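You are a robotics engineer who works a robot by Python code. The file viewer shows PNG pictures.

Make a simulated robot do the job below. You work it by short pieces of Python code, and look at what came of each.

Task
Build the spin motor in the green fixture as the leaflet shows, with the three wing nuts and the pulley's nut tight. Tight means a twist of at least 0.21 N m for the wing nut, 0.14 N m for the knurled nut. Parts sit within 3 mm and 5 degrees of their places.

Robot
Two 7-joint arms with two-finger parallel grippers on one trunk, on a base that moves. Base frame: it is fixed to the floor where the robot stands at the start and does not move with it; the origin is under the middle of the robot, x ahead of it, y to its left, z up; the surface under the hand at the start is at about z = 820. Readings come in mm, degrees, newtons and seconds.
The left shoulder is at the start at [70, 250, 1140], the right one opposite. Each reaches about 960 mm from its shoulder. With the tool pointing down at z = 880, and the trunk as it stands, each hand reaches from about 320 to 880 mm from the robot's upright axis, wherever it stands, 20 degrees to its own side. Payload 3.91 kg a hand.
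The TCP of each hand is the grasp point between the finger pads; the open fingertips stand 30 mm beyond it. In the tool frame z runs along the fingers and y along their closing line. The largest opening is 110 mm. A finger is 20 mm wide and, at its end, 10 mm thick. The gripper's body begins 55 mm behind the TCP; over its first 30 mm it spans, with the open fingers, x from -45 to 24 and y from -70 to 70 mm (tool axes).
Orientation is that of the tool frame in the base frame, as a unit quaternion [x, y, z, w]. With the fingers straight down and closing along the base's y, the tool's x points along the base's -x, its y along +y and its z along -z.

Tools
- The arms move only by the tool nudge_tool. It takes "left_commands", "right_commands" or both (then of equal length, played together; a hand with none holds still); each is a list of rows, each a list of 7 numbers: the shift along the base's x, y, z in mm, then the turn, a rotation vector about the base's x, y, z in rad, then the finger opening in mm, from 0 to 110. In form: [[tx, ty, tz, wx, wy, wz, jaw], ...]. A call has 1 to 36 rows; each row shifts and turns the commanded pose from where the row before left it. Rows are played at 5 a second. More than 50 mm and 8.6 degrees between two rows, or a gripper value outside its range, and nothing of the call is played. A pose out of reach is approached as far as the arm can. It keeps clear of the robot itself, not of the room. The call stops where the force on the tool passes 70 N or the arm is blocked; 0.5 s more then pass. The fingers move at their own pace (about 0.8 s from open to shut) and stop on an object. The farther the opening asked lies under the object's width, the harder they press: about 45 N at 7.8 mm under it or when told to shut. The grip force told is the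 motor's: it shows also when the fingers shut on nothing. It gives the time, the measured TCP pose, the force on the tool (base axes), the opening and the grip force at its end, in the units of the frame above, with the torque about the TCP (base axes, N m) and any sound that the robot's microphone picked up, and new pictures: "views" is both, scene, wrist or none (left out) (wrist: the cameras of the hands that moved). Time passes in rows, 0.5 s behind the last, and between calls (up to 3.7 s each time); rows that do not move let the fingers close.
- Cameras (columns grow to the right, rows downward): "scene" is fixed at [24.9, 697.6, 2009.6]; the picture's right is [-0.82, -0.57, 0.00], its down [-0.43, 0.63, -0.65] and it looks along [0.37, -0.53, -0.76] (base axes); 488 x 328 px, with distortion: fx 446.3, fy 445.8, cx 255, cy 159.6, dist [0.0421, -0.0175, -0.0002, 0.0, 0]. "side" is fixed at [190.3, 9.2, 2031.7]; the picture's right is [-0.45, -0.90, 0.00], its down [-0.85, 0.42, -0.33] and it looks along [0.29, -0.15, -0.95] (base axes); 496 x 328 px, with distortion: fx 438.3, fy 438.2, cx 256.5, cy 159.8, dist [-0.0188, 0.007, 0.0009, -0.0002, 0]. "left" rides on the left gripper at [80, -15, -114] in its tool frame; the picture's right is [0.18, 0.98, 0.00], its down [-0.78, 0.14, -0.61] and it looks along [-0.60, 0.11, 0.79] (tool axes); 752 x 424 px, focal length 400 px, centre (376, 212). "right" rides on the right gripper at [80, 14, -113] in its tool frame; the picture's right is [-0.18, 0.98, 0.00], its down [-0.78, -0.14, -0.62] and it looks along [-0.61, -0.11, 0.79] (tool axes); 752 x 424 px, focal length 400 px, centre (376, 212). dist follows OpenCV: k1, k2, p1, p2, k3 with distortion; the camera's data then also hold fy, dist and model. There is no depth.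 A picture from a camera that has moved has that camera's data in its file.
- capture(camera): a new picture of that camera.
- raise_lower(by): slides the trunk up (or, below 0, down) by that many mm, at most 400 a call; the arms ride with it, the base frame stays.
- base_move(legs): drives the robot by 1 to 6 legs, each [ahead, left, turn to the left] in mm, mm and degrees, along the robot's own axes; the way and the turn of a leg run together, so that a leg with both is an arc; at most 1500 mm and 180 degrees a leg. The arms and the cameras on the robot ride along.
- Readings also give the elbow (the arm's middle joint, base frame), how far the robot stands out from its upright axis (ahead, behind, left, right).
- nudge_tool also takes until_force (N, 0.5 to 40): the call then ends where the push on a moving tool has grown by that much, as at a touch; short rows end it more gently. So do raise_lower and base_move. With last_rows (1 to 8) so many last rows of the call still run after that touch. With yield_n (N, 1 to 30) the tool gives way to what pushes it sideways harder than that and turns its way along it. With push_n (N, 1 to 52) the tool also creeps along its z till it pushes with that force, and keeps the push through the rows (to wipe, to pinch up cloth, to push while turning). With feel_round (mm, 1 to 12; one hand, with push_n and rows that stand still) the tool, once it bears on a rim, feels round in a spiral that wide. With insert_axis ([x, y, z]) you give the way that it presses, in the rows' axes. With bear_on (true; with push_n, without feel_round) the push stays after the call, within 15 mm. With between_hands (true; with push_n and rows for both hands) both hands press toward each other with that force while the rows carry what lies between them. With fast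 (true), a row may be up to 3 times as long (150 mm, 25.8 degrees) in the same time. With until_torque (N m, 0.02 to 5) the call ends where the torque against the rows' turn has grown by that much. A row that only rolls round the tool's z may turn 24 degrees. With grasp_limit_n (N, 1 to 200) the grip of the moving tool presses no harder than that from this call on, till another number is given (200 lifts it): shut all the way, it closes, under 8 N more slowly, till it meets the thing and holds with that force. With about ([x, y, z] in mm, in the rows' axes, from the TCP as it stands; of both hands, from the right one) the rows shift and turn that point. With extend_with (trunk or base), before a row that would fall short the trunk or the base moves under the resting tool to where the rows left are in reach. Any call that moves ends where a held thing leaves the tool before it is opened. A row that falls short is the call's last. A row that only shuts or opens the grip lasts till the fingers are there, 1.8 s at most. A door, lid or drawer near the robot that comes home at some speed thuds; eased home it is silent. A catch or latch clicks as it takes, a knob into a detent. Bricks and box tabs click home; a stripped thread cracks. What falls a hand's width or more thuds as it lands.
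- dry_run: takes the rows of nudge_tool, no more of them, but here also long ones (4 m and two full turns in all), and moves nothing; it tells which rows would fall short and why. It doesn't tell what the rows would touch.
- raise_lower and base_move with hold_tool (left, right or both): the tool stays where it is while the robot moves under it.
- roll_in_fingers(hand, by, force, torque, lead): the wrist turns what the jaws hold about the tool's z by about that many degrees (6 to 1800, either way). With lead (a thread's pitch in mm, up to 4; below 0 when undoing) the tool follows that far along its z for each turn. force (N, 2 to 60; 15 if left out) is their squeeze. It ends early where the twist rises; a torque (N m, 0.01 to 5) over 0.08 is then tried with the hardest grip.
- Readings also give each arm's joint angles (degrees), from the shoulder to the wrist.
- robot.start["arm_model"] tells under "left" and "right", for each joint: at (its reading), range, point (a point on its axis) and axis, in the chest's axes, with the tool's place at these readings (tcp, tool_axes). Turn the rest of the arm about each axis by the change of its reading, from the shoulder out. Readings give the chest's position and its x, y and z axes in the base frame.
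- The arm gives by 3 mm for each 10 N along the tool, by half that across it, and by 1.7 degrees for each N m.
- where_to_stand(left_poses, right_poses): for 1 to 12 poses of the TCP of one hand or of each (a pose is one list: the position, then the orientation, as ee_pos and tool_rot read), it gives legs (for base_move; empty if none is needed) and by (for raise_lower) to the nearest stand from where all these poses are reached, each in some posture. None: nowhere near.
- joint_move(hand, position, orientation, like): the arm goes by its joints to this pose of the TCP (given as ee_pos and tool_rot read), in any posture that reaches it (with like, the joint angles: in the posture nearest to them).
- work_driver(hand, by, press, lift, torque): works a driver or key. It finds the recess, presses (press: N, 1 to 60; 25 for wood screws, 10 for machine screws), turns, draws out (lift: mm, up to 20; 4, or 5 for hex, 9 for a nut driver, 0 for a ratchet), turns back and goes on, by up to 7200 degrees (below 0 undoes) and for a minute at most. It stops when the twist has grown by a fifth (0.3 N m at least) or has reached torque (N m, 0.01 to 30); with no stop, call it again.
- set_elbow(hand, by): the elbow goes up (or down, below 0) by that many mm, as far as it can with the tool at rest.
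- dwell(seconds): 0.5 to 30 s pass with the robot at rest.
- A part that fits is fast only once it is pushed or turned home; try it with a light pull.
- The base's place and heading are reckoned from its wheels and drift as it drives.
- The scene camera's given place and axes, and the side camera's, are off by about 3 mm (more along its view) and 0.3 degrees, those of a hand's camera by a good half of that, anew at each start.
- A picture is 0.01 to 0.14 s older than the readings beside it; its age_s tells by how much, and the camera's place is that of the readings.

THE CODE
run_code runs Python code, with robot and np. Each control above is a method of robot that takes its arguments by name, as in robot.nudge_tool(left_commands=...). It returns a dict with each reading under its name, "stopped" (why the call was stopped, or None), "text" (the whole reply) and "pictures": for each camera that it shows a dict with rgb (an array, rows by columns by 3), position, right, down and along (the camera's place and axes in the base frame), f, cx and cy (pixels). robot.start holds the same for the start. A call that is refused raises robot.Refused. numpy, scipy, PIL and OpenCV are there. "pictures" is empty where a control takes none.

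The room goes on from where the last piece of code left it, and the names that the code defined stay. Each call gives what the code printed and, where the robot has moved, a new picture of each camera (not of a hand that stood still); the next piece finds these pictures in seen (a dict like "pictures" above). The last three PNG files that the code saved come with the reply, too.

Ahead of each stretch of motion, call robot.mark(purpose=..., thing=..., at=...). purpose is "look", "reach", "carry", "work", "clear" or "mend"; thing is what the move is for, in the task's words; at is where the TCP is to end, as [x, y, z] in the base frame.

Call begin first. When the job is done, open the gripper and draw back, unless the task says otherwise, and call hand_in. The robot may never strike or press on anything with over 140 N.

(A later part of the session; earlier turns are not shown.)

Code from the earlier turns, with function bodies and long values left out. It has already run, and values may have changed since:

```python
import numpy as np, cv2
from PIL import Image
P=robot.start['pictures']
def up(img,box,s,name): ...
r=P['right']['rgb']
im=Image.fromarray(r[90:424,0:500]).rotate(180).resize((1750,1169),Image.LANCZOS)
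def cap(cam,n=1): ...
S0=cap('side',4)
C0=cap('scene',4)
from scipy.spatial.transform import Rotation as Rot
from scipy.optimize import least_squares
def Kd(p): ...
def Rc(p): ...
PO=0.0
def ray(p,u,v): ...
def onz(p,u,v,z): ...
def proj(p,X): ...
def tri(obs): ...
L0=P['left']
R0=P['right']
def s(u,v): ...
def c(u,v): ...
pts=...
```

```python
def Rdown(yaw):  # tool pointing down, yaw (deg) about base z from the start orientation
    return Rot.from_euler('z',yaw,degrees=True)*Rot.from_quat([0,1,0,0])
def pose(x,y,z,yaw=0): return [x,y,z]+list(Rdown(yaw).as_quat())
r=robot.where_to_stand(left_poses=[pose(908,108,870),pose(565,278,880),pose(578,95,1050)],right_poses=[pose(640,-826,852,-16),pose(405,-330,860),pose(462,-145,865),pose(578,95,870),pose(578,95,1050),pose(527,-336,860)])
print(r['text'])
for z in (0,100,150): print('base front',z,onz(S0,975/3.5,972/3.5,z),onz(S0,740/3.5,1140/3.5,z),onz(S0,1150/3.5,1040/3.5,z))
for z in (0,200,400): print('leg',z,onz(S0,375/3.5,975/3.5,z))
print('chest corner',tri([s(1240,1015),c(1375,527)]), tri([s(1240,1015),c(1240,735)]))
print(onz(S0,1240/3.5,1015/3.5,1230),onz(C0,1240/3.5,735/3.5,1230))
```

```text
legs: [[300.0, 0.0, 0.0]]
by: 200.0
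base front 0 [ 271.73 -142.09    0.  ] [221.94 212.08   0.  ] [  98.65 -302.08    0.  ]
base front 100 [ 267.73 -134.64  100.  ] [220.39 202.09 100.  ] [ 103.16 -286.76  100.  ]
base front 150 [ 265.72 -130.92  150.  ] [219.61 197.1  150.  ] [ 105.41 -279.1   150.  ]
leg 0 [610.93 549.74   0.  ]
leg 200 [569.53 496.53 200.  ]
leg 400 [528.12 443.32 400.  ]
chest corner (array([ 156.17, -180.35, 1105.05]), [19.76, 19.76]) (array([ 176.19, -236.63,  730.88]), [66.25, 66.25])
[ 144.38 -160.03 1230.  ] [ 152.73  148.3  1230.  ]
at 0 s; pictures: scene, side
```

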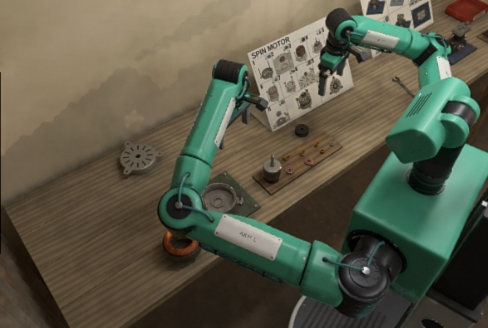

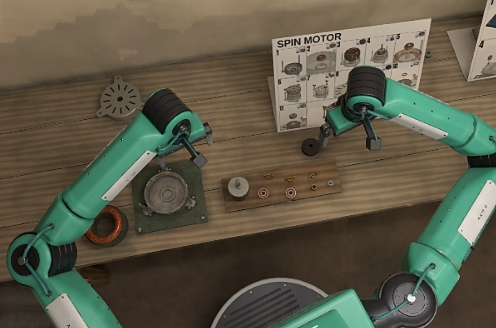

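```python
AM=robot.start['arm_model']
def fk(hand,q,chest=np.array([3.2,-1.4,1140.1]),CA=None):
    m=AM[hand]; T=np.eye(4); pts=[]
    for i in range(7):
        p=np.array(m['point'][i]);a=np.array(m['axis'][i]);a=a/np.linalg.norm(a)
        pts.append(T[:3,:3]@p+T[:3,3])
        R=Rot.from_rotvec(a*np.radians(q[i]-m['at'][i])).as_matrix()
        Ti=np.eye(4);Ti[:3,:3]=R;Ti[:3,3]=p-R@p; T=T@Ti
    tcp=T[:3,:3]@np.array(m['tcp'])+T[:3,3]; Rt=T[:3,:3]@np.array(m['tool_axes']).T
    if CA is None: CA=np.array(robot.start['chest axes']).T
    return CA@tcp+chest,CA@Rt,np.array([CA@p+chest for p in pts])
def ik(hand,pos,R,chest,q0=None,wq=0.02):
    m=AM[hand]; rg=np.array(m['range']); q0=np.array(m['at'] if q0 is None else q0,float)
    q0=np.clip(q0,rg[:,0]+.1,rg[:,1]-.1); mid=rg.mean(1); half=(rg[:,1]-rg[:,0])/2
    def f(q):
        p,Rt,_=fk(hand,q,chest)
        return np.r_[p-pos,200*Rot.from_matrix(R.as_matrix()@Rt.T).as_rotvec(),wq*(q-q0),1.0*((q-mid)/half)**5]
    r=least_squares(f,q0,bounds=(rg[:,0],rg[:,1]))
    return r.x,np.linalg.norm(r.fun[:6])
print(fk('left',AM['left']['at'])[0],fk('right',AM['right']['at'])[0])
T={'left':[('cover',908,108,870,0),('coverUp',900,108,980,0),('stator',565,278,880,0),('fixUp',578,95,1050,0)],
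   'right':[('knut',640,-826,852,-16),('washer',405,-330,860,0),('spacer',415,-281,860,0),('brgB',429,-213,860,0),('brgA',462,-145,865,0),('fix',578,95,870,0),('fixUp',578,95,1060,0)]}
for dx,dy,dz in [(110,0,0),(130,-40,60),(130,-40,120),(150,-30,150)]:
    print('stand',dx,dy,dz)
    ch=np.array([3.2+dx,-1.4+dy,1140+dz])
    for h in T:
        for n,x,y,z,yaw in T[h]:
            q,e=ik(h,np.array([x,y,z]),Rdown(yaw),ch)
            print('  ',h,n,q.round(0),round(e,1),fk(h,q,ch)[2][3].round(0))
```

```text
[ 576.82    1.53 1096.11] [ 453.22 -357.17 1096.  ]
stand 110 0 0
   left cover [  83.    6.  -86.   36.  -97.   86. -150.] 0.0 [ 578.  273. 1089.]
   left coverUp [  91.    9.  -85.   42.  -93.   94. -147.] 0.0 [ 579.  292. 1146.]
   left stator [  77.   63.  -86.  125. -100.   87. -118.] 0.0 [ 376.  596. 1094.]
   left fixUp [ 97.  34. -82. 117. -79.  98. -96.] 0.0 [ 521.  457. 1184.]
   right knut [  87.   76. -103.   57.  -90.   72. -172.] 51.3 [ 296. -634. 1128.]
   right washer [  49.   84.  -69.  144. -105.   82. -120.] 17.6 [ 231. -647. 1105.]
   right spacer [  49.   72.  -67.  144. -107.   91. -110.] 18.8 [ 294. -625. 1051.]
   right brgB [  55.   57.  -73.  144. -110.   97.  -97.] 8.4 [ 378. -575. 1010.]
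   right brgA [  64.   44.  -80.  138. -109.   98.  -88.] 0.0 [ 454. -512. 1008.]
   right fix [  73.    6.  -84.   99. -106.   96.  -89.] 0.0 [ 565. -274. 1026.]
   right fixUp [ 95.   5. -79.  98. -83. 100. -87.] 0.0 [ 579. -269. 1181.]
stand 130 -40 60
   left cover [  78.   13.  -87.   45.  -98.   82. -148.] 0.0 [ 586.  283. 1117.]
   left coverUp [  86.   17.  -86.   53.  -95.   90. -144.] 0.0 [ 588.  308. 1171.]
   left stator [  71.   69.  -91.  125. -106.   79. -122.] 0.0 [ 356.  575. 1145.]
   left fixUp [ 90.  41. -83. 124. -86.  96. -97.] 0.0 [ 515.  458. 1201.]
   right knut [  72.   77.  -92.   62.  -90.   68. -172.] 33.1 [ 304. -676. 1164.]
   right washer [  37.   74.  -70.  144. -121.   83. -111.] 17.1 [ 283. -671. 1102.]
   right spacer [  40.   63.  -72.  144. -123.   92. -103.] 13.0 [ 334. -638. 1050.]
   right brgB [  50.   50.  -83.  143. -124.   96.  -90.] 0.0 [ 412. -582. 1024.]
   right brgA [  56.   37.  -85.  135. -120.   98.  -85.] 0.0 [ 478. -513. 1014.]
   right fix [  67.    1.  -87.   94. -113.   94.  -88.] 0.0 [ 570. -275. 1043.]
   right fixUp [ 89.  -0. -81.  97. -90.  99. -83.] 0.0 [ 601. -271. 1194.]
stand 130 -40 120
   left cover [  74.   10.  -88.   38.  -99.   77. -152.] 0.0 [ 582.  261. 1148.]
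   left coverUp [  81.   16.  -86.   51.  -97.   86. -145.] 0.0 [ 586.  303. 1201.]
   left stator [  66.   66.  -94.  121. -112.   73. -122.] 0.0 [ 364.  568. 1185.]
   left fixUp [ 83.  41. -86. 125. -94.  93. -97.] 0.0 [ 512.  459. 1223.]
   right knut [  63.   74.  -89.   58.  -90.   62. -172.] 36.2 [ 318. -669. 1199.]
   right washer [  38.   73.  -83.  141. -134.   76. -107.] 0.0 [ 288. -667. 1152.]
   right spacer [  39.   63.  -83.  140. -134.   84. -101.] 0.0 [ 329. -637. 1105.]
   right brgB [  43.   49.  -85.  137. -133.   91.  -94.] 0.0 [ 389. -581. 1057.]
   right brgA [  49.   37.  -86.  130. -129.   94.  -89.] 0.0 [ 451. -515. 1040.]
   right fix [  61.    1.  -89.   90. -119.   91.  -91.] 0.0 [ 551. -275. 1065.]
   right fixUp [ 82.   0. -83.  97. -97.  98. -84.] 0.0 [ 597. -272. 1203.]
stand 150 -30 150
   left cover [  71.   12.  -89.   42. -101.   75. -148.] 0.0 [ 596.  280. 1162.]
   left coverUp [  79.   18.  -87.   56.  -99.   84. -141.] 0.0 [ 601.  322. 1214.]
   left stator [  63.   65.  -96.  122. -117.   71. -118.] 0.0 [ 385.  574. 1202.]
   left fixUp [ 80.  40. -87. 127. -99.  91. -94.] 0.0 [ 534.  463. 1234.]
   right knut [  58.   74.  -88.   58.  -90.   58. -172.] 40.0 [ 331. -659. 1220.]
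   right washer [  34.   74.  -86.  139. -140.   72. -106.] 0.0 [ 296. -659. 1181.]
   right spacer [  34.   64.  -85.  139. -140.   80. -102.] 0.0 [ 330. -632. 1132.]
   right brgB [  38.   51.  -86.  136. -139.   88.  -95.] 0.0 [ 385. -580. 1079.]
   right brgA [  44.   39.  -88.  130. -135.   92.  -90.] 0.0 [ 446. -515. 1055.]
   right fix [  57.    2.  -90.   91. -123.   90.  -91.] 0.0 [ 558. -275. 1072.]
   right fixUp [  78.    2.  -84.  101. -101.   97.  -82.] 0.0 [ 613. -271. 1206.]
at 0 s; pictures: none, as the robot has not moved
```

```python
L0=cap('left',3); R0=cap('right',3)
robot.mark(purpose='reach',thing='the parts of the spin motor',at=[579,-393,1216])
r=robot.raise_lower(by=120); print(r['text'])
L1=cap('left',3); R1=cap('right',3)
r=robot.base_move(legs=[[125,-35,0]]); print(r['text'])
last=r
Image.fromarray(R1['rgb']).rotate(180).resize((1504,848),Image.LANCZOS).save('a.png')
Image.fromarray(L1['rgb']).rotate(180).resize((1504,848),Image.LANCZOS).save('b.png')
```

```text
time_s: 2.0
left_ee_pos: [577.9, 0.9, 1215.1]
left_tool_rot: [0.0, 1.0, 0.0, 0.0]
left_ft_force: [-0.2, 1.7, 0.6]
left_moment: [0.0, -0.01, 0.02]
left_finger_gap: 109.8
left_grip_force: 0.0
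left_joint angles: [94.7, 15.1, -74.1, 87.9, -85.9, 107.3, -105.9]
left_elbow: [458.2, 332.7, 1297.4]
right_ee_pos: [454.5, -358.0, 1215.9]
right_tool_rot: [0.0, 1.0, 0.001, 0.0]
right_ft_force: [-0.1, -0.3, 0.2]
right_moment: [-0.03, 0.0, 0.01]
right_finger_gap: 110.2
right_grip_force: 0.1
right_joint angles: [81.2, 67.3, -54.3, 119.4, -78.8, 115.6, -126.4]
right_elbow: [239.5, -611.9, 1242.6]
trunk travel left (down, up): [-695.0, 245.0]
robot x, y, heading: [2.1, -0.3, 0.1]
stands out: [627.0, 290.0, 410.0, 696.0]
chest position: [3.1, -0.9, 1258.9]
chest axes: [[1.0, 0.0, -0.0022], [0.0, 1.0, 0.0008], [0.0022, -0.0008, 1.0]]
time_s: 3.7
left_ee_pos: [704.2, -34.8, 1216.2]
left_tool_rot: [0.0, 1.0, 0.001, -0.002]
left_ft_force: [-0.2, -0.2, -0.6]
left_moment: [-0.01, 0.01, 0.03]
left_finger_gap: 109.8
left_grip_force: 0.1
left_joint angles: [94.8, 15.1, -74.1, 87.9, -85.9, 107.3, -105.9]
left_elbow: [586.5, 302.4, 1292.8]
right_ee_pos: [580.8, -393.2, 1215.9]
right_tool_rot: [0.0, 1.0, 0.001, -0.001]
right_ft_force: [0.1, 0.0, 0.1]
right_moment: [-0.02, 0.0, -0.01]
right_finger_gap: 110.2
right_grip_force: 0.1
right_joint angles: [81.2, 67.2, -54.3, 119.3, -78.8, 115.6, -126.4]
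right_elbow: [363.5, -648.8, 1241.2]
trunk travel left (down, up): [-692.0, 248.0]
robot x, y, heading: [122.4, -33.8, 0.4]
stands out: [627.0, 290.0, 410.0, 696.0]
chest position: [128.5, -36.6, 1258.9]
chest axes: [[1.0, -0.0009, -0.0027], [0.0009, 1.0, 0.0008], [0.0026, -0.0008, 1.0]]
at 4 s; pictures: scene, right, left, side, a.png, b.png
```

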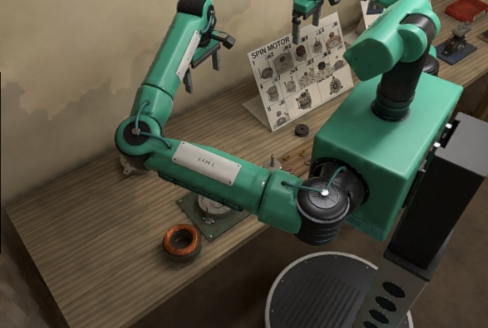

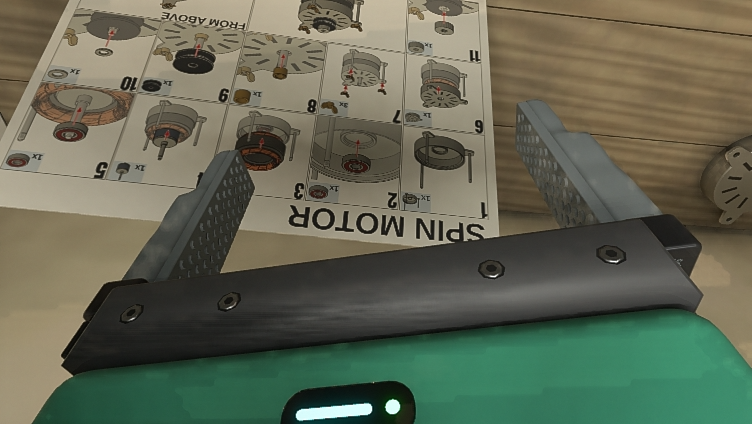

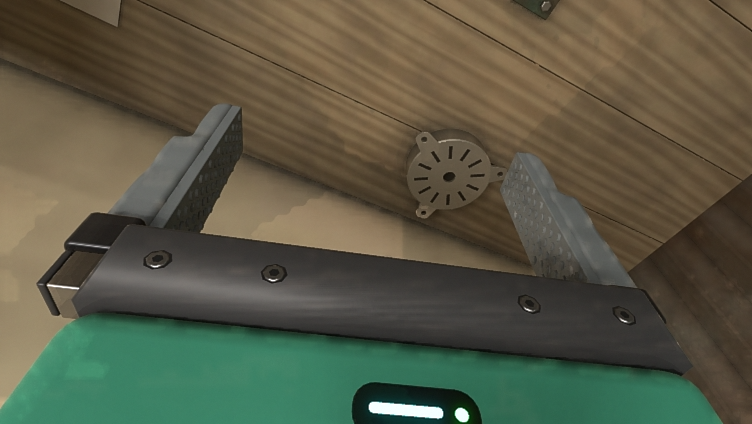

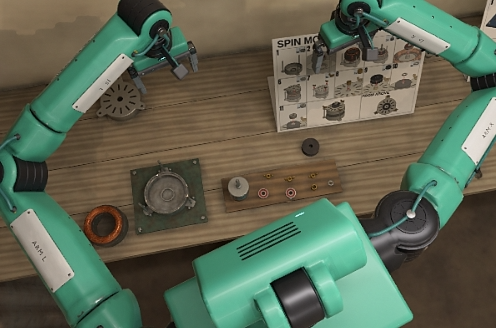

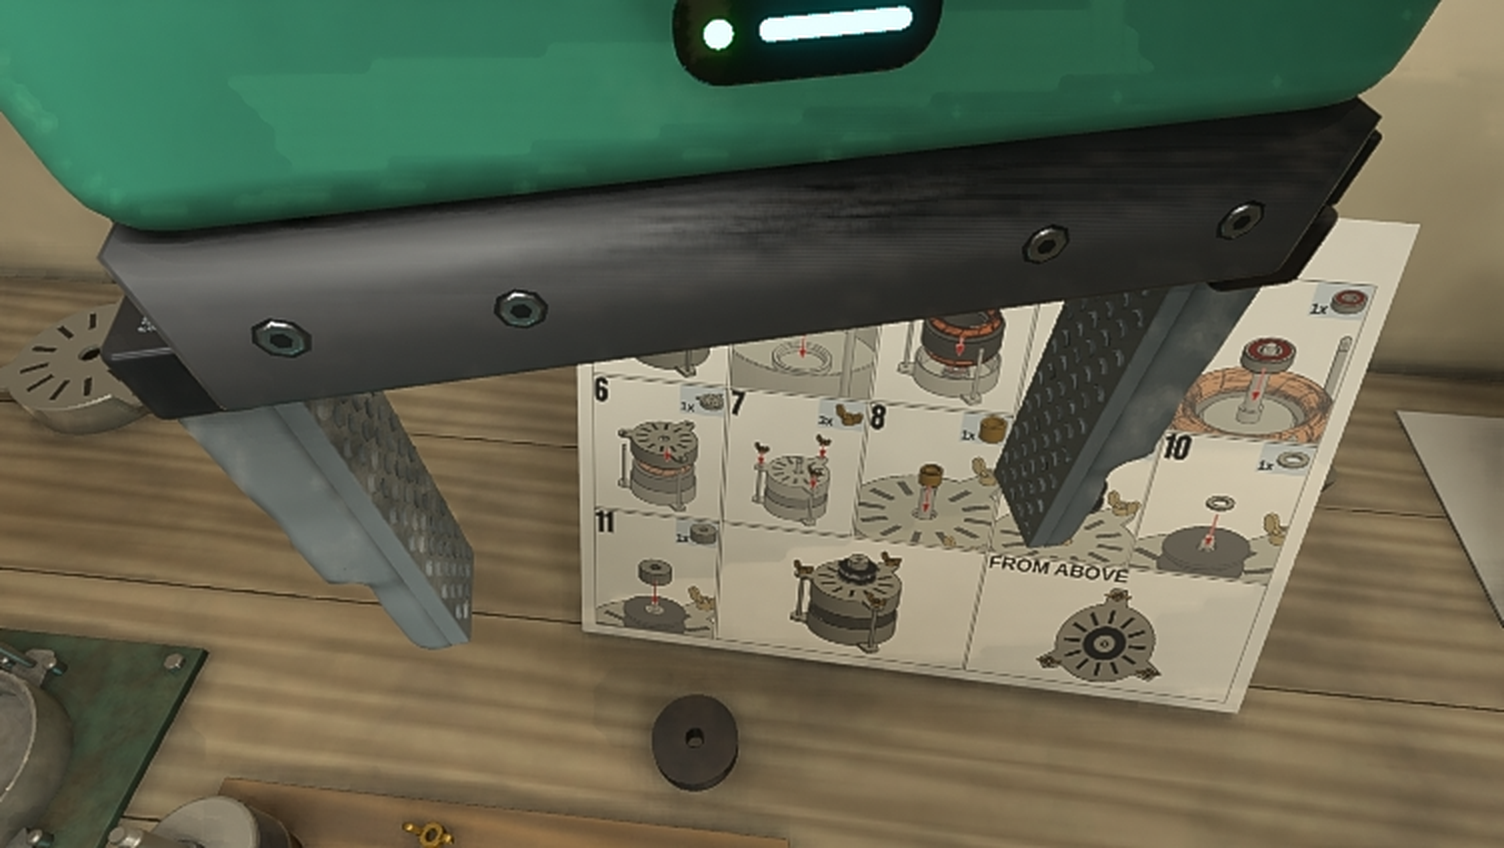

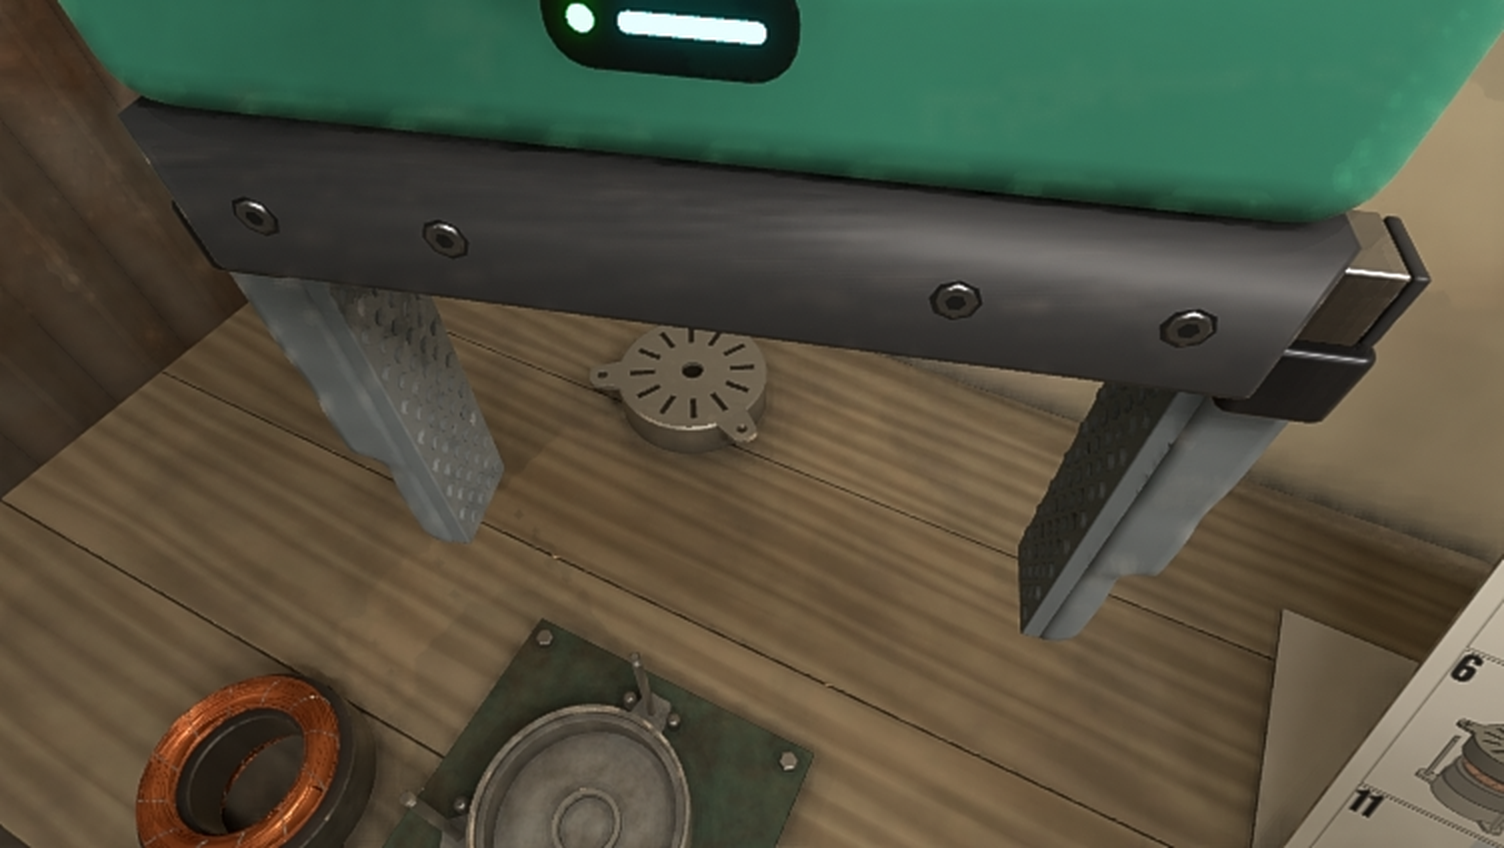

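```python
R2=cap('right',5); L2=cap('left',4); S1=cap('side',4); C1=cap('scene',4)
im=R2['rgb'][::-1,::-1]
up(im,(240,170,520,424),6,'a.png')
up(im,(480,200,752,424),6,'b.png')
up(S1['rgb'],(70,140,360,260),6,'c.png')
```

```text
at 4 s; pictures: a.png, b.png, c.png
```

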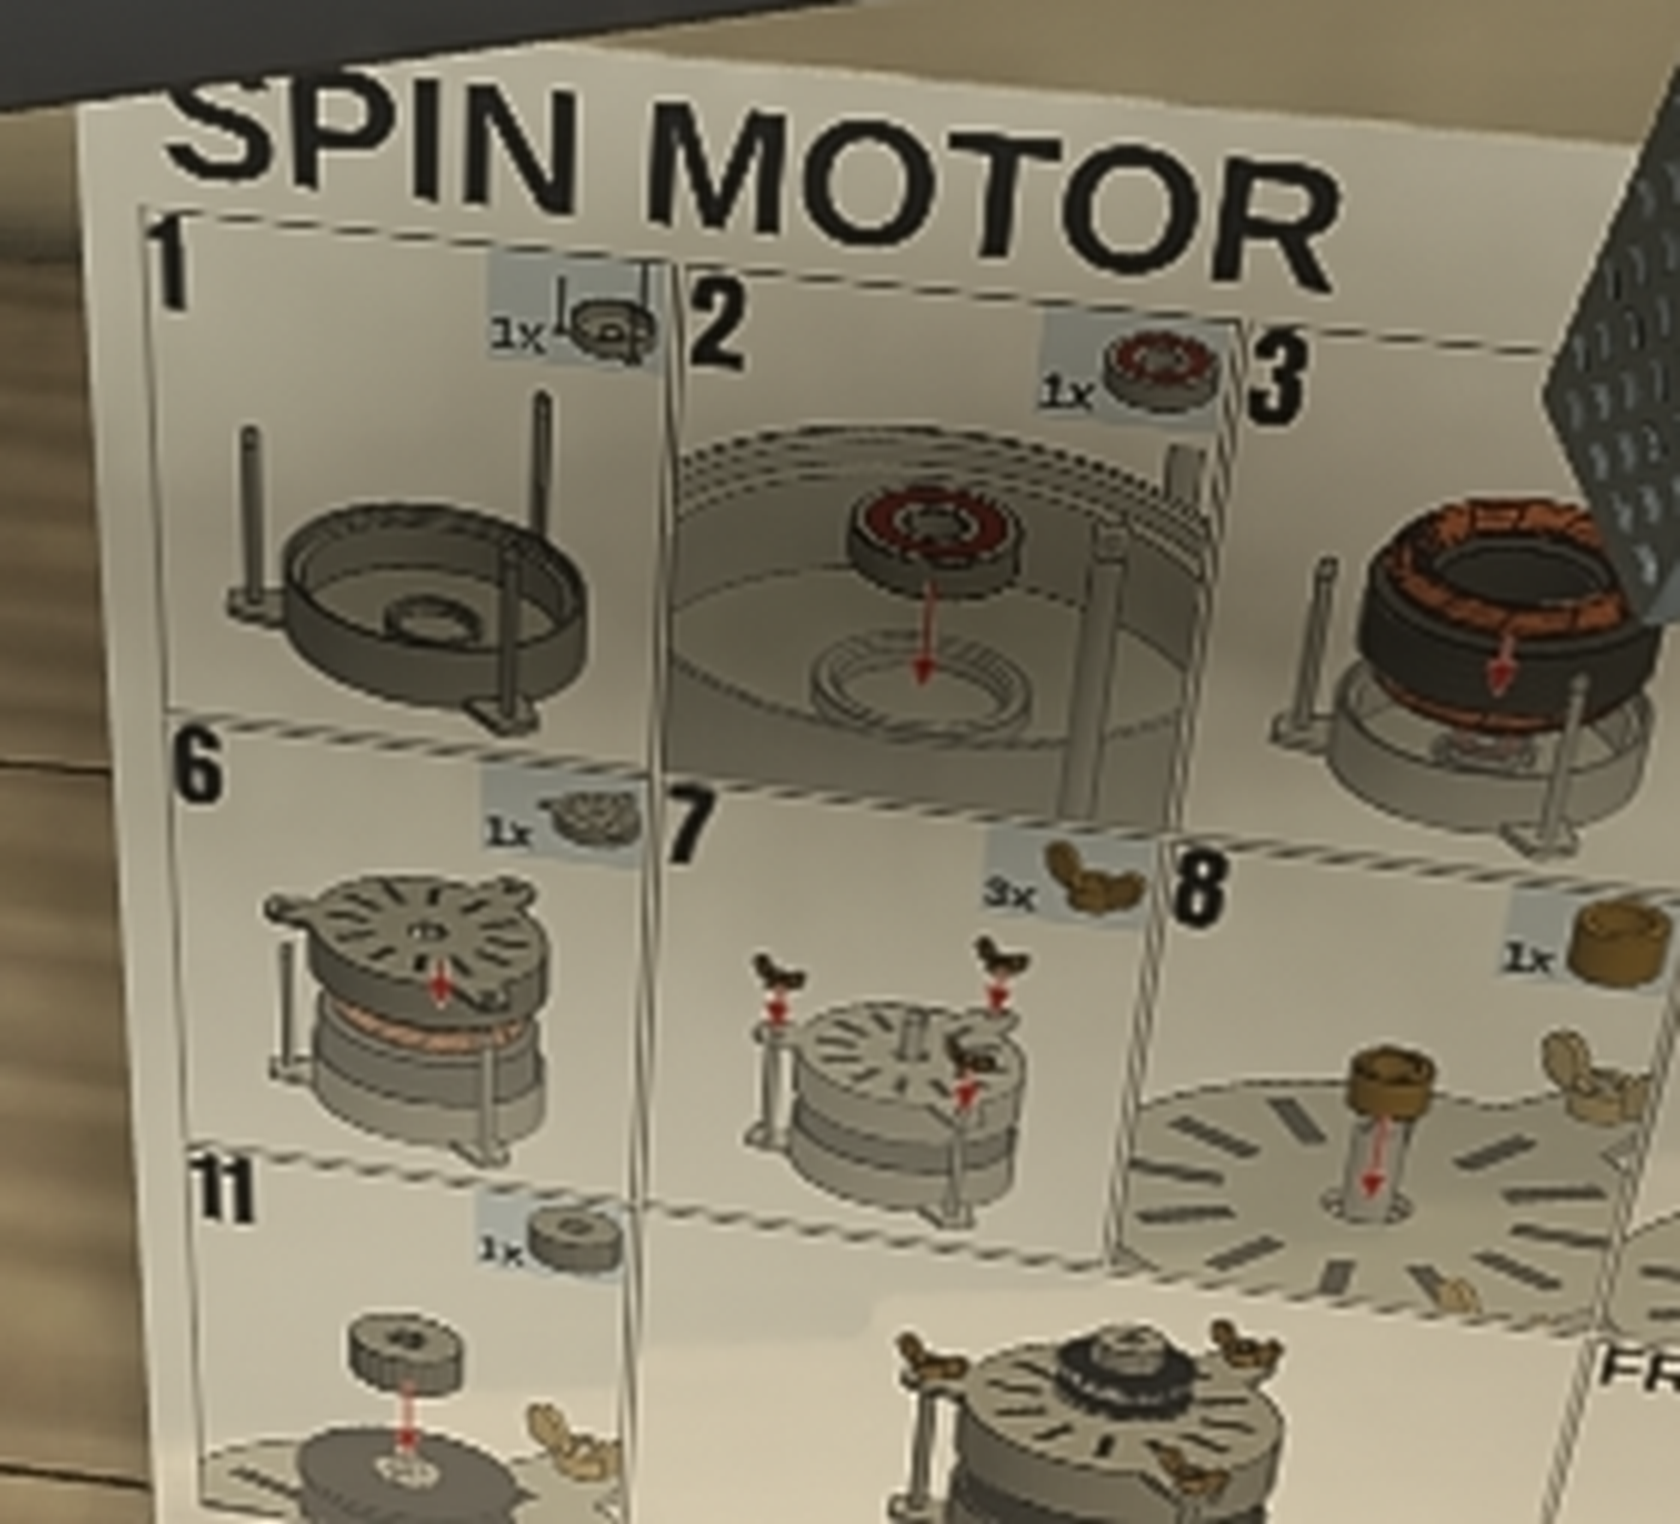

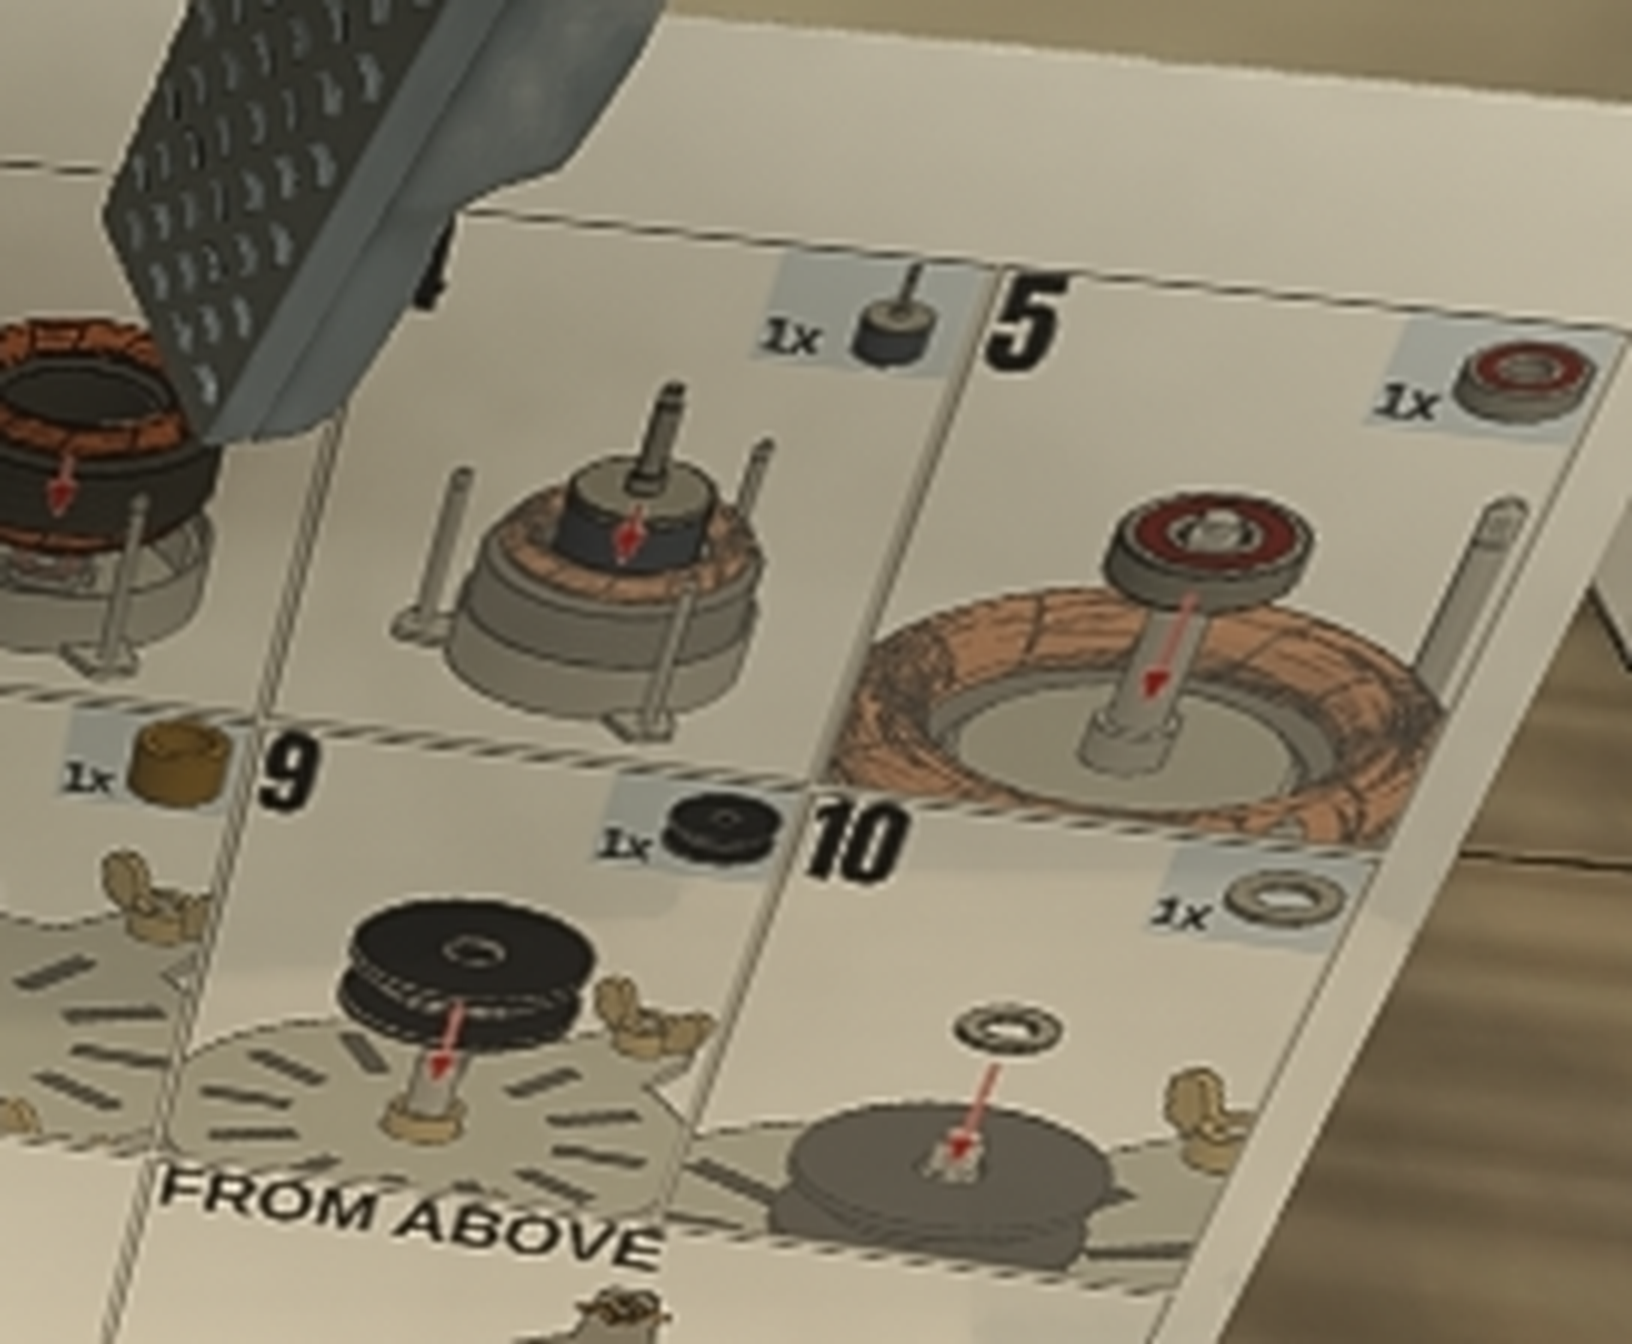

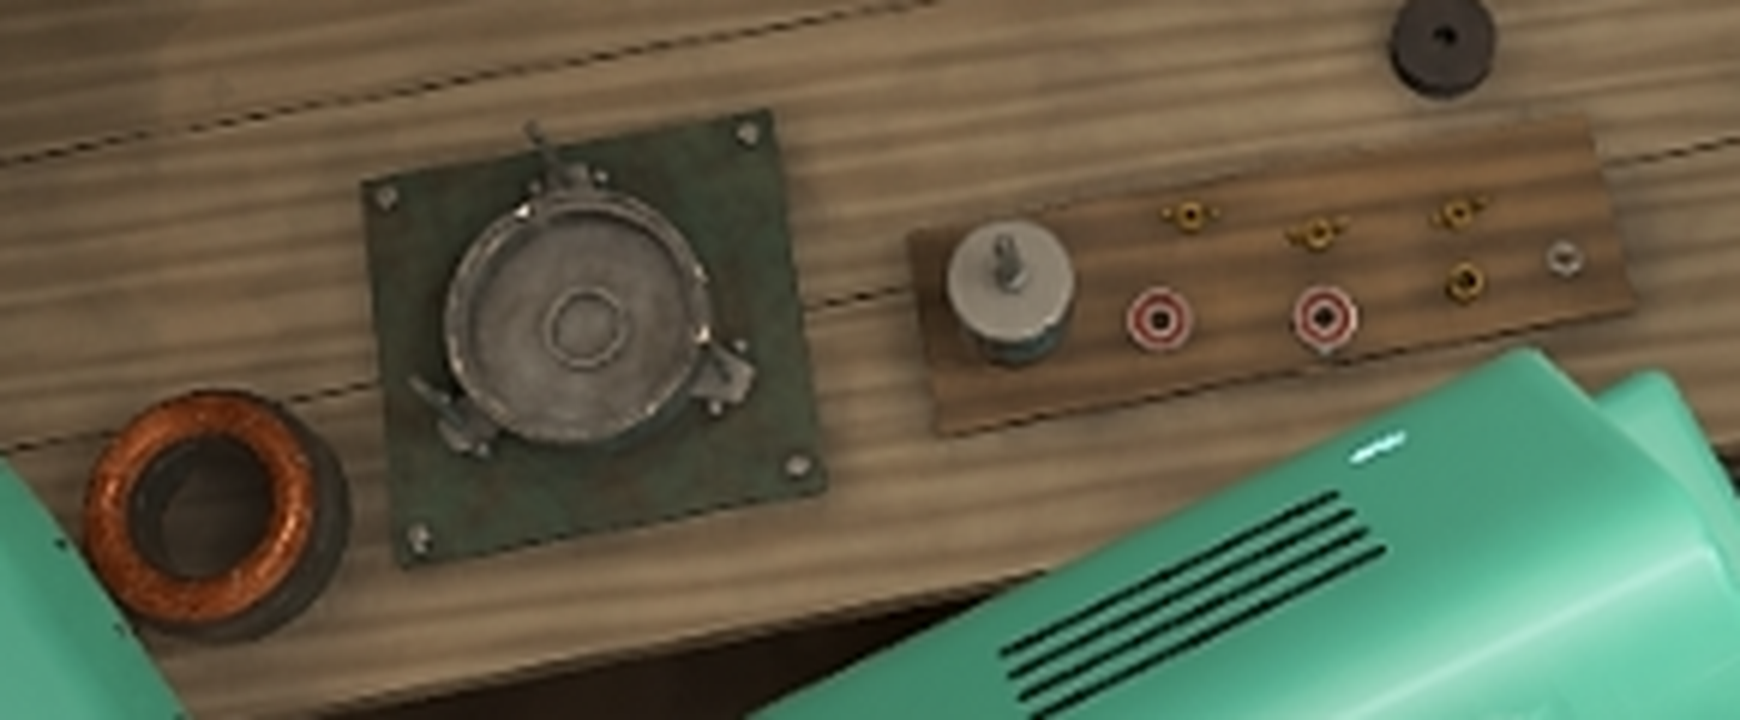

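```python
from PIL import ImageDraw
def show(p,box,s,name,curves=(),pts=(),grid=None,gamma=1.0):
    x0,y0,x1,y1=[int(round(b)) for b in box]
    H,W=p['rgb'].shape[:2]; x0=max(x0,0);y0=max(y0,0);x1=min(x1,W);y1=min(y1,H)
    a=p['rgb'][y0:y1,x0:x1]
    if gamma!=1: a=(255*(a/255.)**gamma).astype(np.uint8)
    im=Image.fromarray(a).resize((int((x1-x0)*s),int((y1-y0)*s)),Image.BICUBIC)
    d=ImageDraw.Draw(im); cols=['#00ff00','#00ffff','#ff00ff','#ffff00','#ff4040','#4080ff']
    for i,X in enumerate(curves):
        q=(proj(p,X)-[x0,y0])*s
        for a_ in q: d.ellipse([a_[0]-1,a_[1]-1,a_[0]+1,a_[1]+1],fill=cols[i%6])
    for X in pts:
        q=(proj(p,X)[0]-[x0,y0])*s; d.line([q[0]-6,q[1],q[0]+6,q[1]],fill='red');d.line([q[0],q[1]-6,q[0],q[1]+6],fill='red')
    if grid:
        for u in range((x0//grid+1)*grid,x1,grid): d.line([(u-x0)*s,0,(u-x0)*s,8],fill='white'); d.text(((u-x0)*s+2,8),str(u),fill='white')
        for v in range((y0//grid+1)*grid,y1,grid): d.line([0,(v-y0)*s,8,(v-y0)*s],fill='white'); d.text((10,(v-y0)*s-5),str(v),fill='white')
    if name: im.save(name)
    return im
def circ(c,r,n=72,a0=0,a1=360):
    a=np.radians(np.linspace(a0,a1,n,endpoint=(a1-a0<360))); return np.c_[c[0]+r*np.cos(a),c[1]+r*np.sin(a),np.full(n,c[2])]
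def l0(u,v): return (L0,320+u/4,v/4)
def l1(u,v): return (L1,752-u/2,424-v/2)
def s1(u,v): return (S1,70+u/6,140+v/6)
for k,o in {'studFar':[l0(526,600),l1(636,657),s1(532,128)],'studLeft':[l0(1135,260),l1(408,800),s1(417,381)],
 'studFarBase':[l0(478,428),l1(652,712),s1(568,178)],
 'seat':[l0(644,158),l1(587,822),s1(586,329)],'boltBR':[l0(134,313),l1(788,761),s1(748,133)],'boltBL':[l0(729,596),l1(544,637),s1(386,196)],
 'cornerBR':[l0(73,326),l1(812,754),s1(771,109)],'cornerBL':[l0(735,637),l1(542,620),s1(361,183)]}.items():
    print(k,*tri(o),*tri(o[:2]))
show(L2,(380,100,540,240),8,'a.png',grid=10)
show(L1,(340,0,720,130),4.5,'b.png',grid=20)
show(C1,(150,170,270,280),10,'c.png',grid=10)
```

```text
studFar [644.6   75.93 924.92] [1.0, 1.62, 0.93] [651.89  80.77 908.39] [0.11, 0.11]
studLeft [559.86 163.82 923.15] [1.12, 1.33, 0.52] [562.34 171.62 908.46] [0.23, 0.23]
studFarBase [640.93  74.03 852.75] [2.64, 1.0, 2.33] [650.92  81.07 820.34] [0.14, 0.14]
seat [578.02  96.73 836.63] [1.23, 2.64, 1.57] [587.12 109.28 790.75] [0.68, 0.68]
boltBR [631.64 -10.05 837.46] [0.68, 2.0, 1.64] [635.94  -9.12 823.69] [1.12, 1.12]
boltBL [679.11 156.5  837.55] [1.85, 2.31, 1.05] [691.7  168.97 807.35] [0.45, 0.45]
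cornerBR [640.66 -24.25 828.93] [0.82, 2.63, 2.56] [643.73 -23.22 818.84] [1.41, 1.41]
cornerBL [693.53 165.32 830.45] [0.99, 1.19, 0.65] [699.89 171.56 815.89] [0.3, 0.3]
at 4 s; pictures: a.png, b.png, c.png
```

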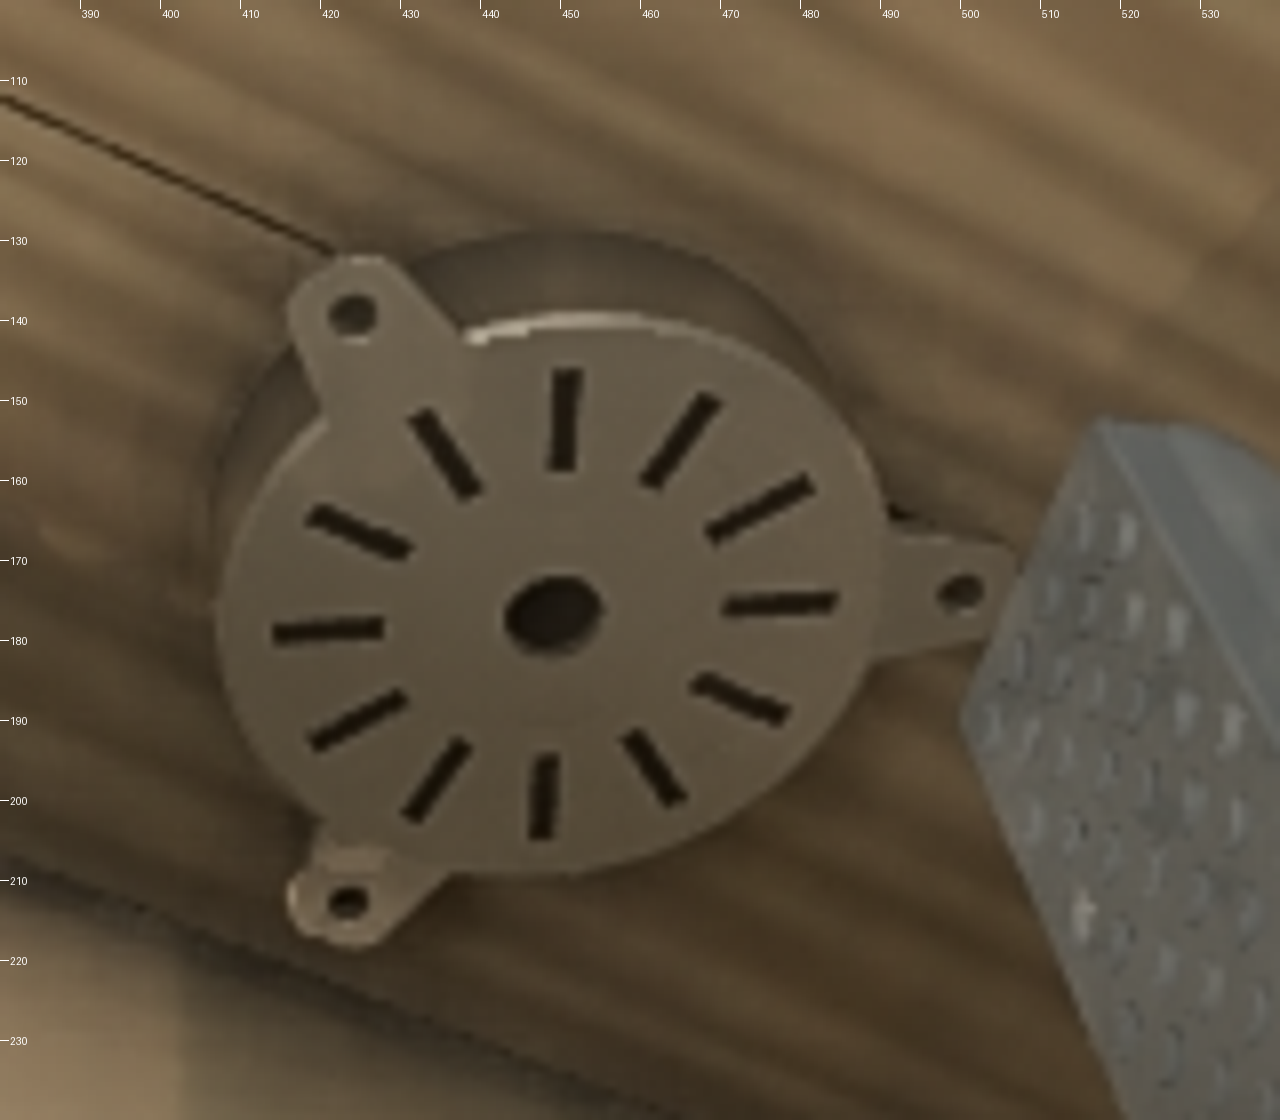

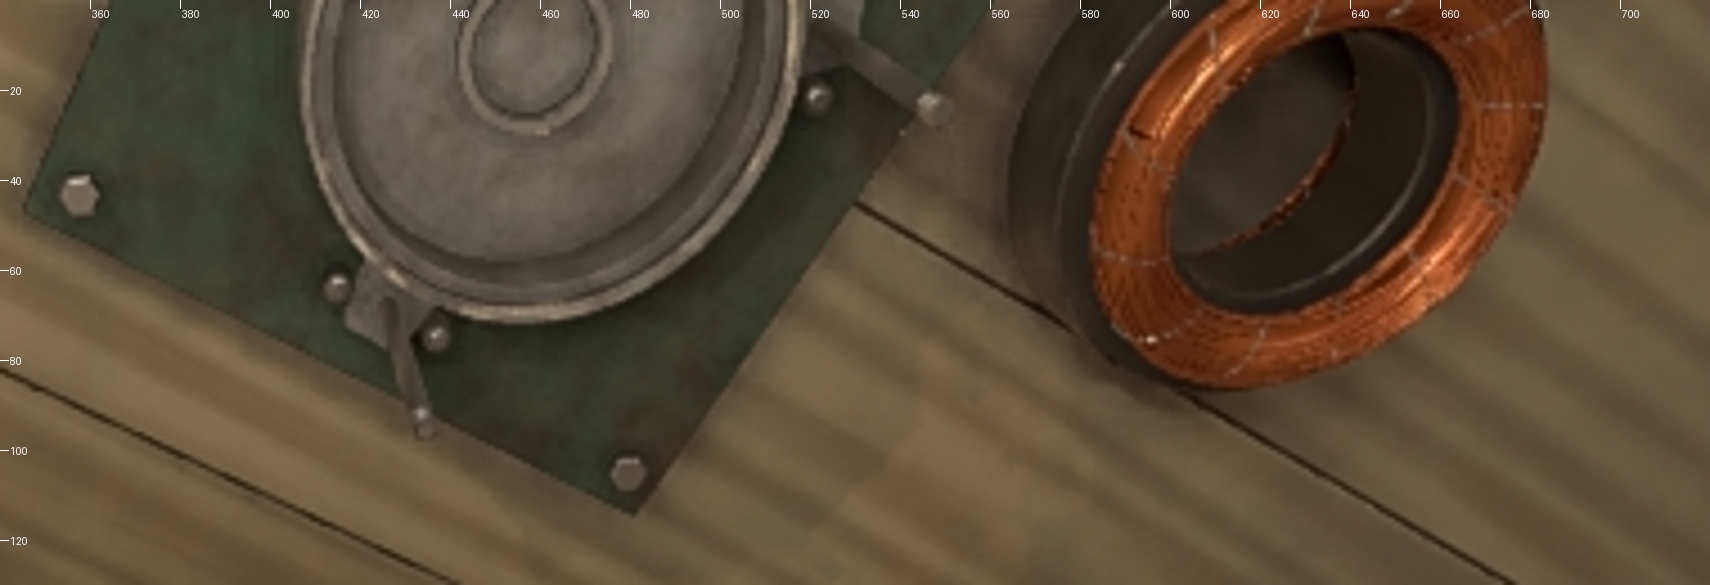

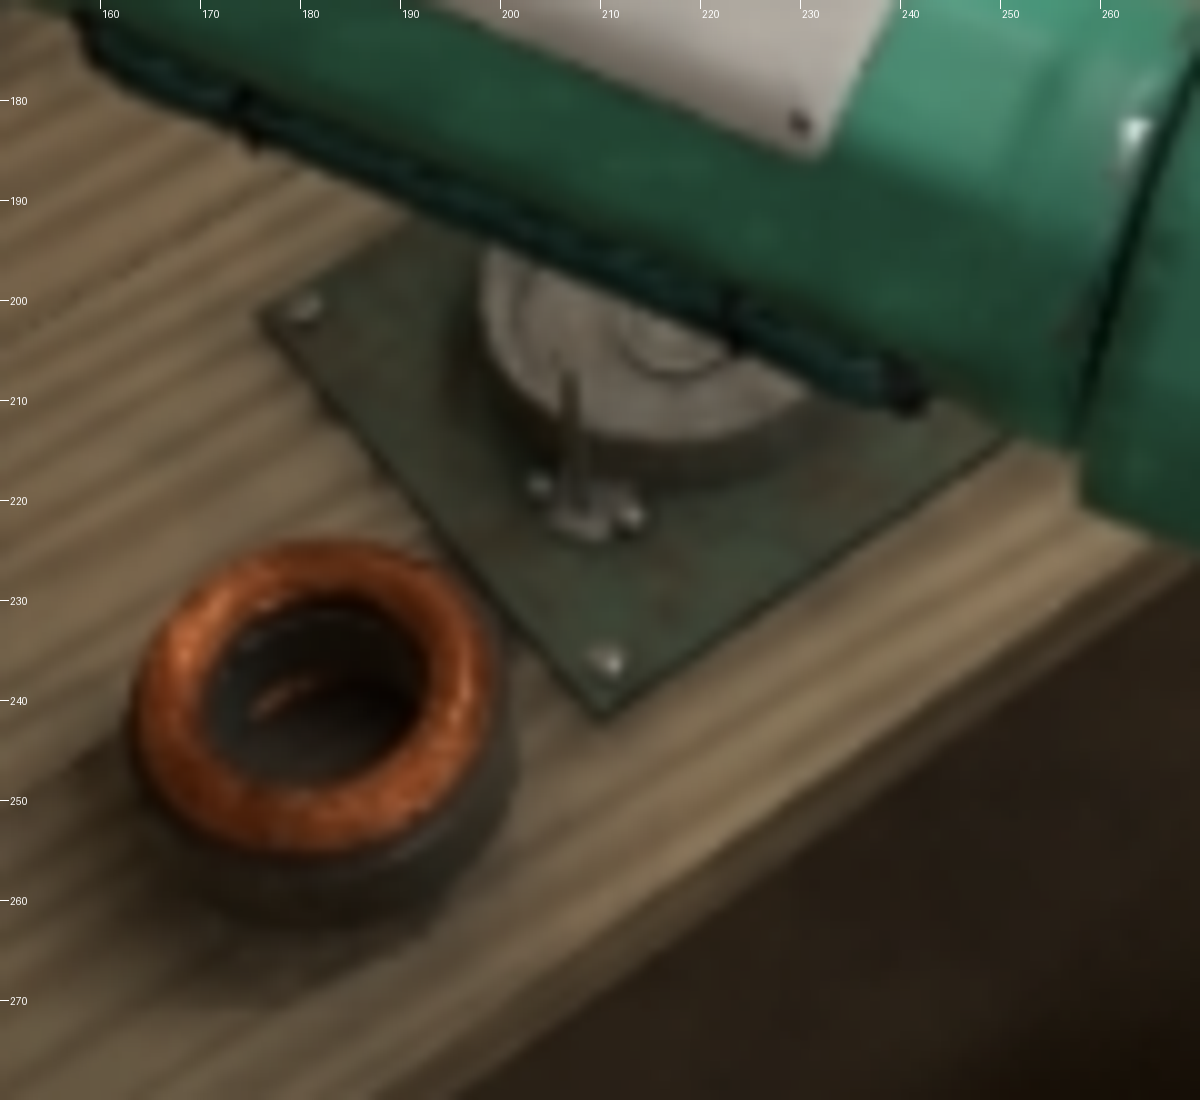

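```python
from scipy.ndimage import map_coordinates, gaussian_filter
def fitpts(p,uv,z):
    X=np.array([onz(p,u,v,z) for u,v in uv]); A=np.c_[2*X[:,:2],np.ones(len(X))]; b=(X[:,:2]**2).sum(1)
    s_=np.linalg.lstsq(A,b,rcond=None)[0]; r=np.sqrt(s_[2]+s_[0]**2+s_[1]**2)
    return np.r_[s_[:2],z],r,np.std(np.linalg.norm(X[:,:2]-s_[:2],axis=1))
def cv(l,x0,y0,s_): return [(x0+u/s_,y0+v/s_) for u,v in l]
top=cv([(216,620),(255,490),(600,313),(720,340),(840,425),(887,530),(835,720),(740,810),(620,865),(520,877),(260,755)],380,100,8)
bot=cv([(430,255),(560,229),(700,265),(790,345),(235,420)],380,100,8)
for z in (845,850,855): print('cover top',fitpts(L2,top,z))
print('cover bot',fitpts(L2,bot,820))
for uv in [(552,615),(352,315),(960,591),(348,902)]: print(onz(L2,380+uv[0]/8,100+uv[1]/8,850))
rim=cv([(301,60),(308,140),(345,225),(440,308),(530,324),(640,295),(740,215),(795,110),(806,30)],340,0,4.5)
for z in (850,855,860): print('shell rim',fitpts(L1,rim,z))
st=cv([(1008,180),(1020,110),(1060,45),(1030,270),(1065,320)],340,0,4.5)
for z in (825,830,835): print('stator core bottom',fitpts(L1,st,z))
st=cv([(1060,215),(1075,140),(1118,68),(1180,8),(1075,300),(1110,355)],340,0,4.5)
for z in (865,870,875): print('stator core top',fitpts(L1,st,z))
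```

```text
cover top (array([913.57, 110.1 , 845.  ]), np.float64(59.86104086850891), np.float64(0.3077652194601712))
cover top (array([910.59, 108.45, 850.  ]), np.float64(59.24391673584829), np.float64(0.3045923821461162))
cover top (array([907.61, 106.81, 855.  ]), np.float64(58.62679260318286), np.float64(0.30141954483208133))
cover bot (array([908.1 , 106.14, 820.  ]), np.float64(56.67889845138649), np.float64(0.29702779698118925))
[910.82 108.86 850.  ]
[859.53  58.97 850.  ]
[893.23 178.6  850.  ]
[980.17  89.24 850.  ]
shell rim (array([580.04, 101.44, 850.  ]), np.float64(61.390981495542434), np.float64(0.5224514629453941))
shell rim (array([579.18, 100.25, 855.  ]), np.float64(60.7510921741394), np.float64(0.5170058567024834))
shell rim (array([578.33,  99.06, 860.  ]), np.float64(60.11120285273559), np.float64(0.511560250459553))
stator core bottom (array([567.57, 285.65, 825.  ]), np.float64(54.70929716115658), np.float64(0.811148231622667))
stator core bottom (array([566.88, 282.69, 830.  ]), np.float64(54.16729897250892), np.float64(0.8031122871843657))
stator core bottom (array([566.19, 279.74, 835.  ]), np.float64(53.6253007838751), np.float64(0.7950763427457017))
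stator core top (array([567.38, 279.74, 865.  ]), np.float64(51.89759138037741), np.float64(0.68519115085396))
stator core top (array([566.63, 276.59, 870.  ]), np.float64(51.339192506045336), np.float64(0.6778187476814203))
stator core top (array([565.88, 273.45, 875.  ]), np.float64(50.78079363171766), np.float64(0.6704463445088186))
at 4 s; pictures: none, as the robot has not moved
```

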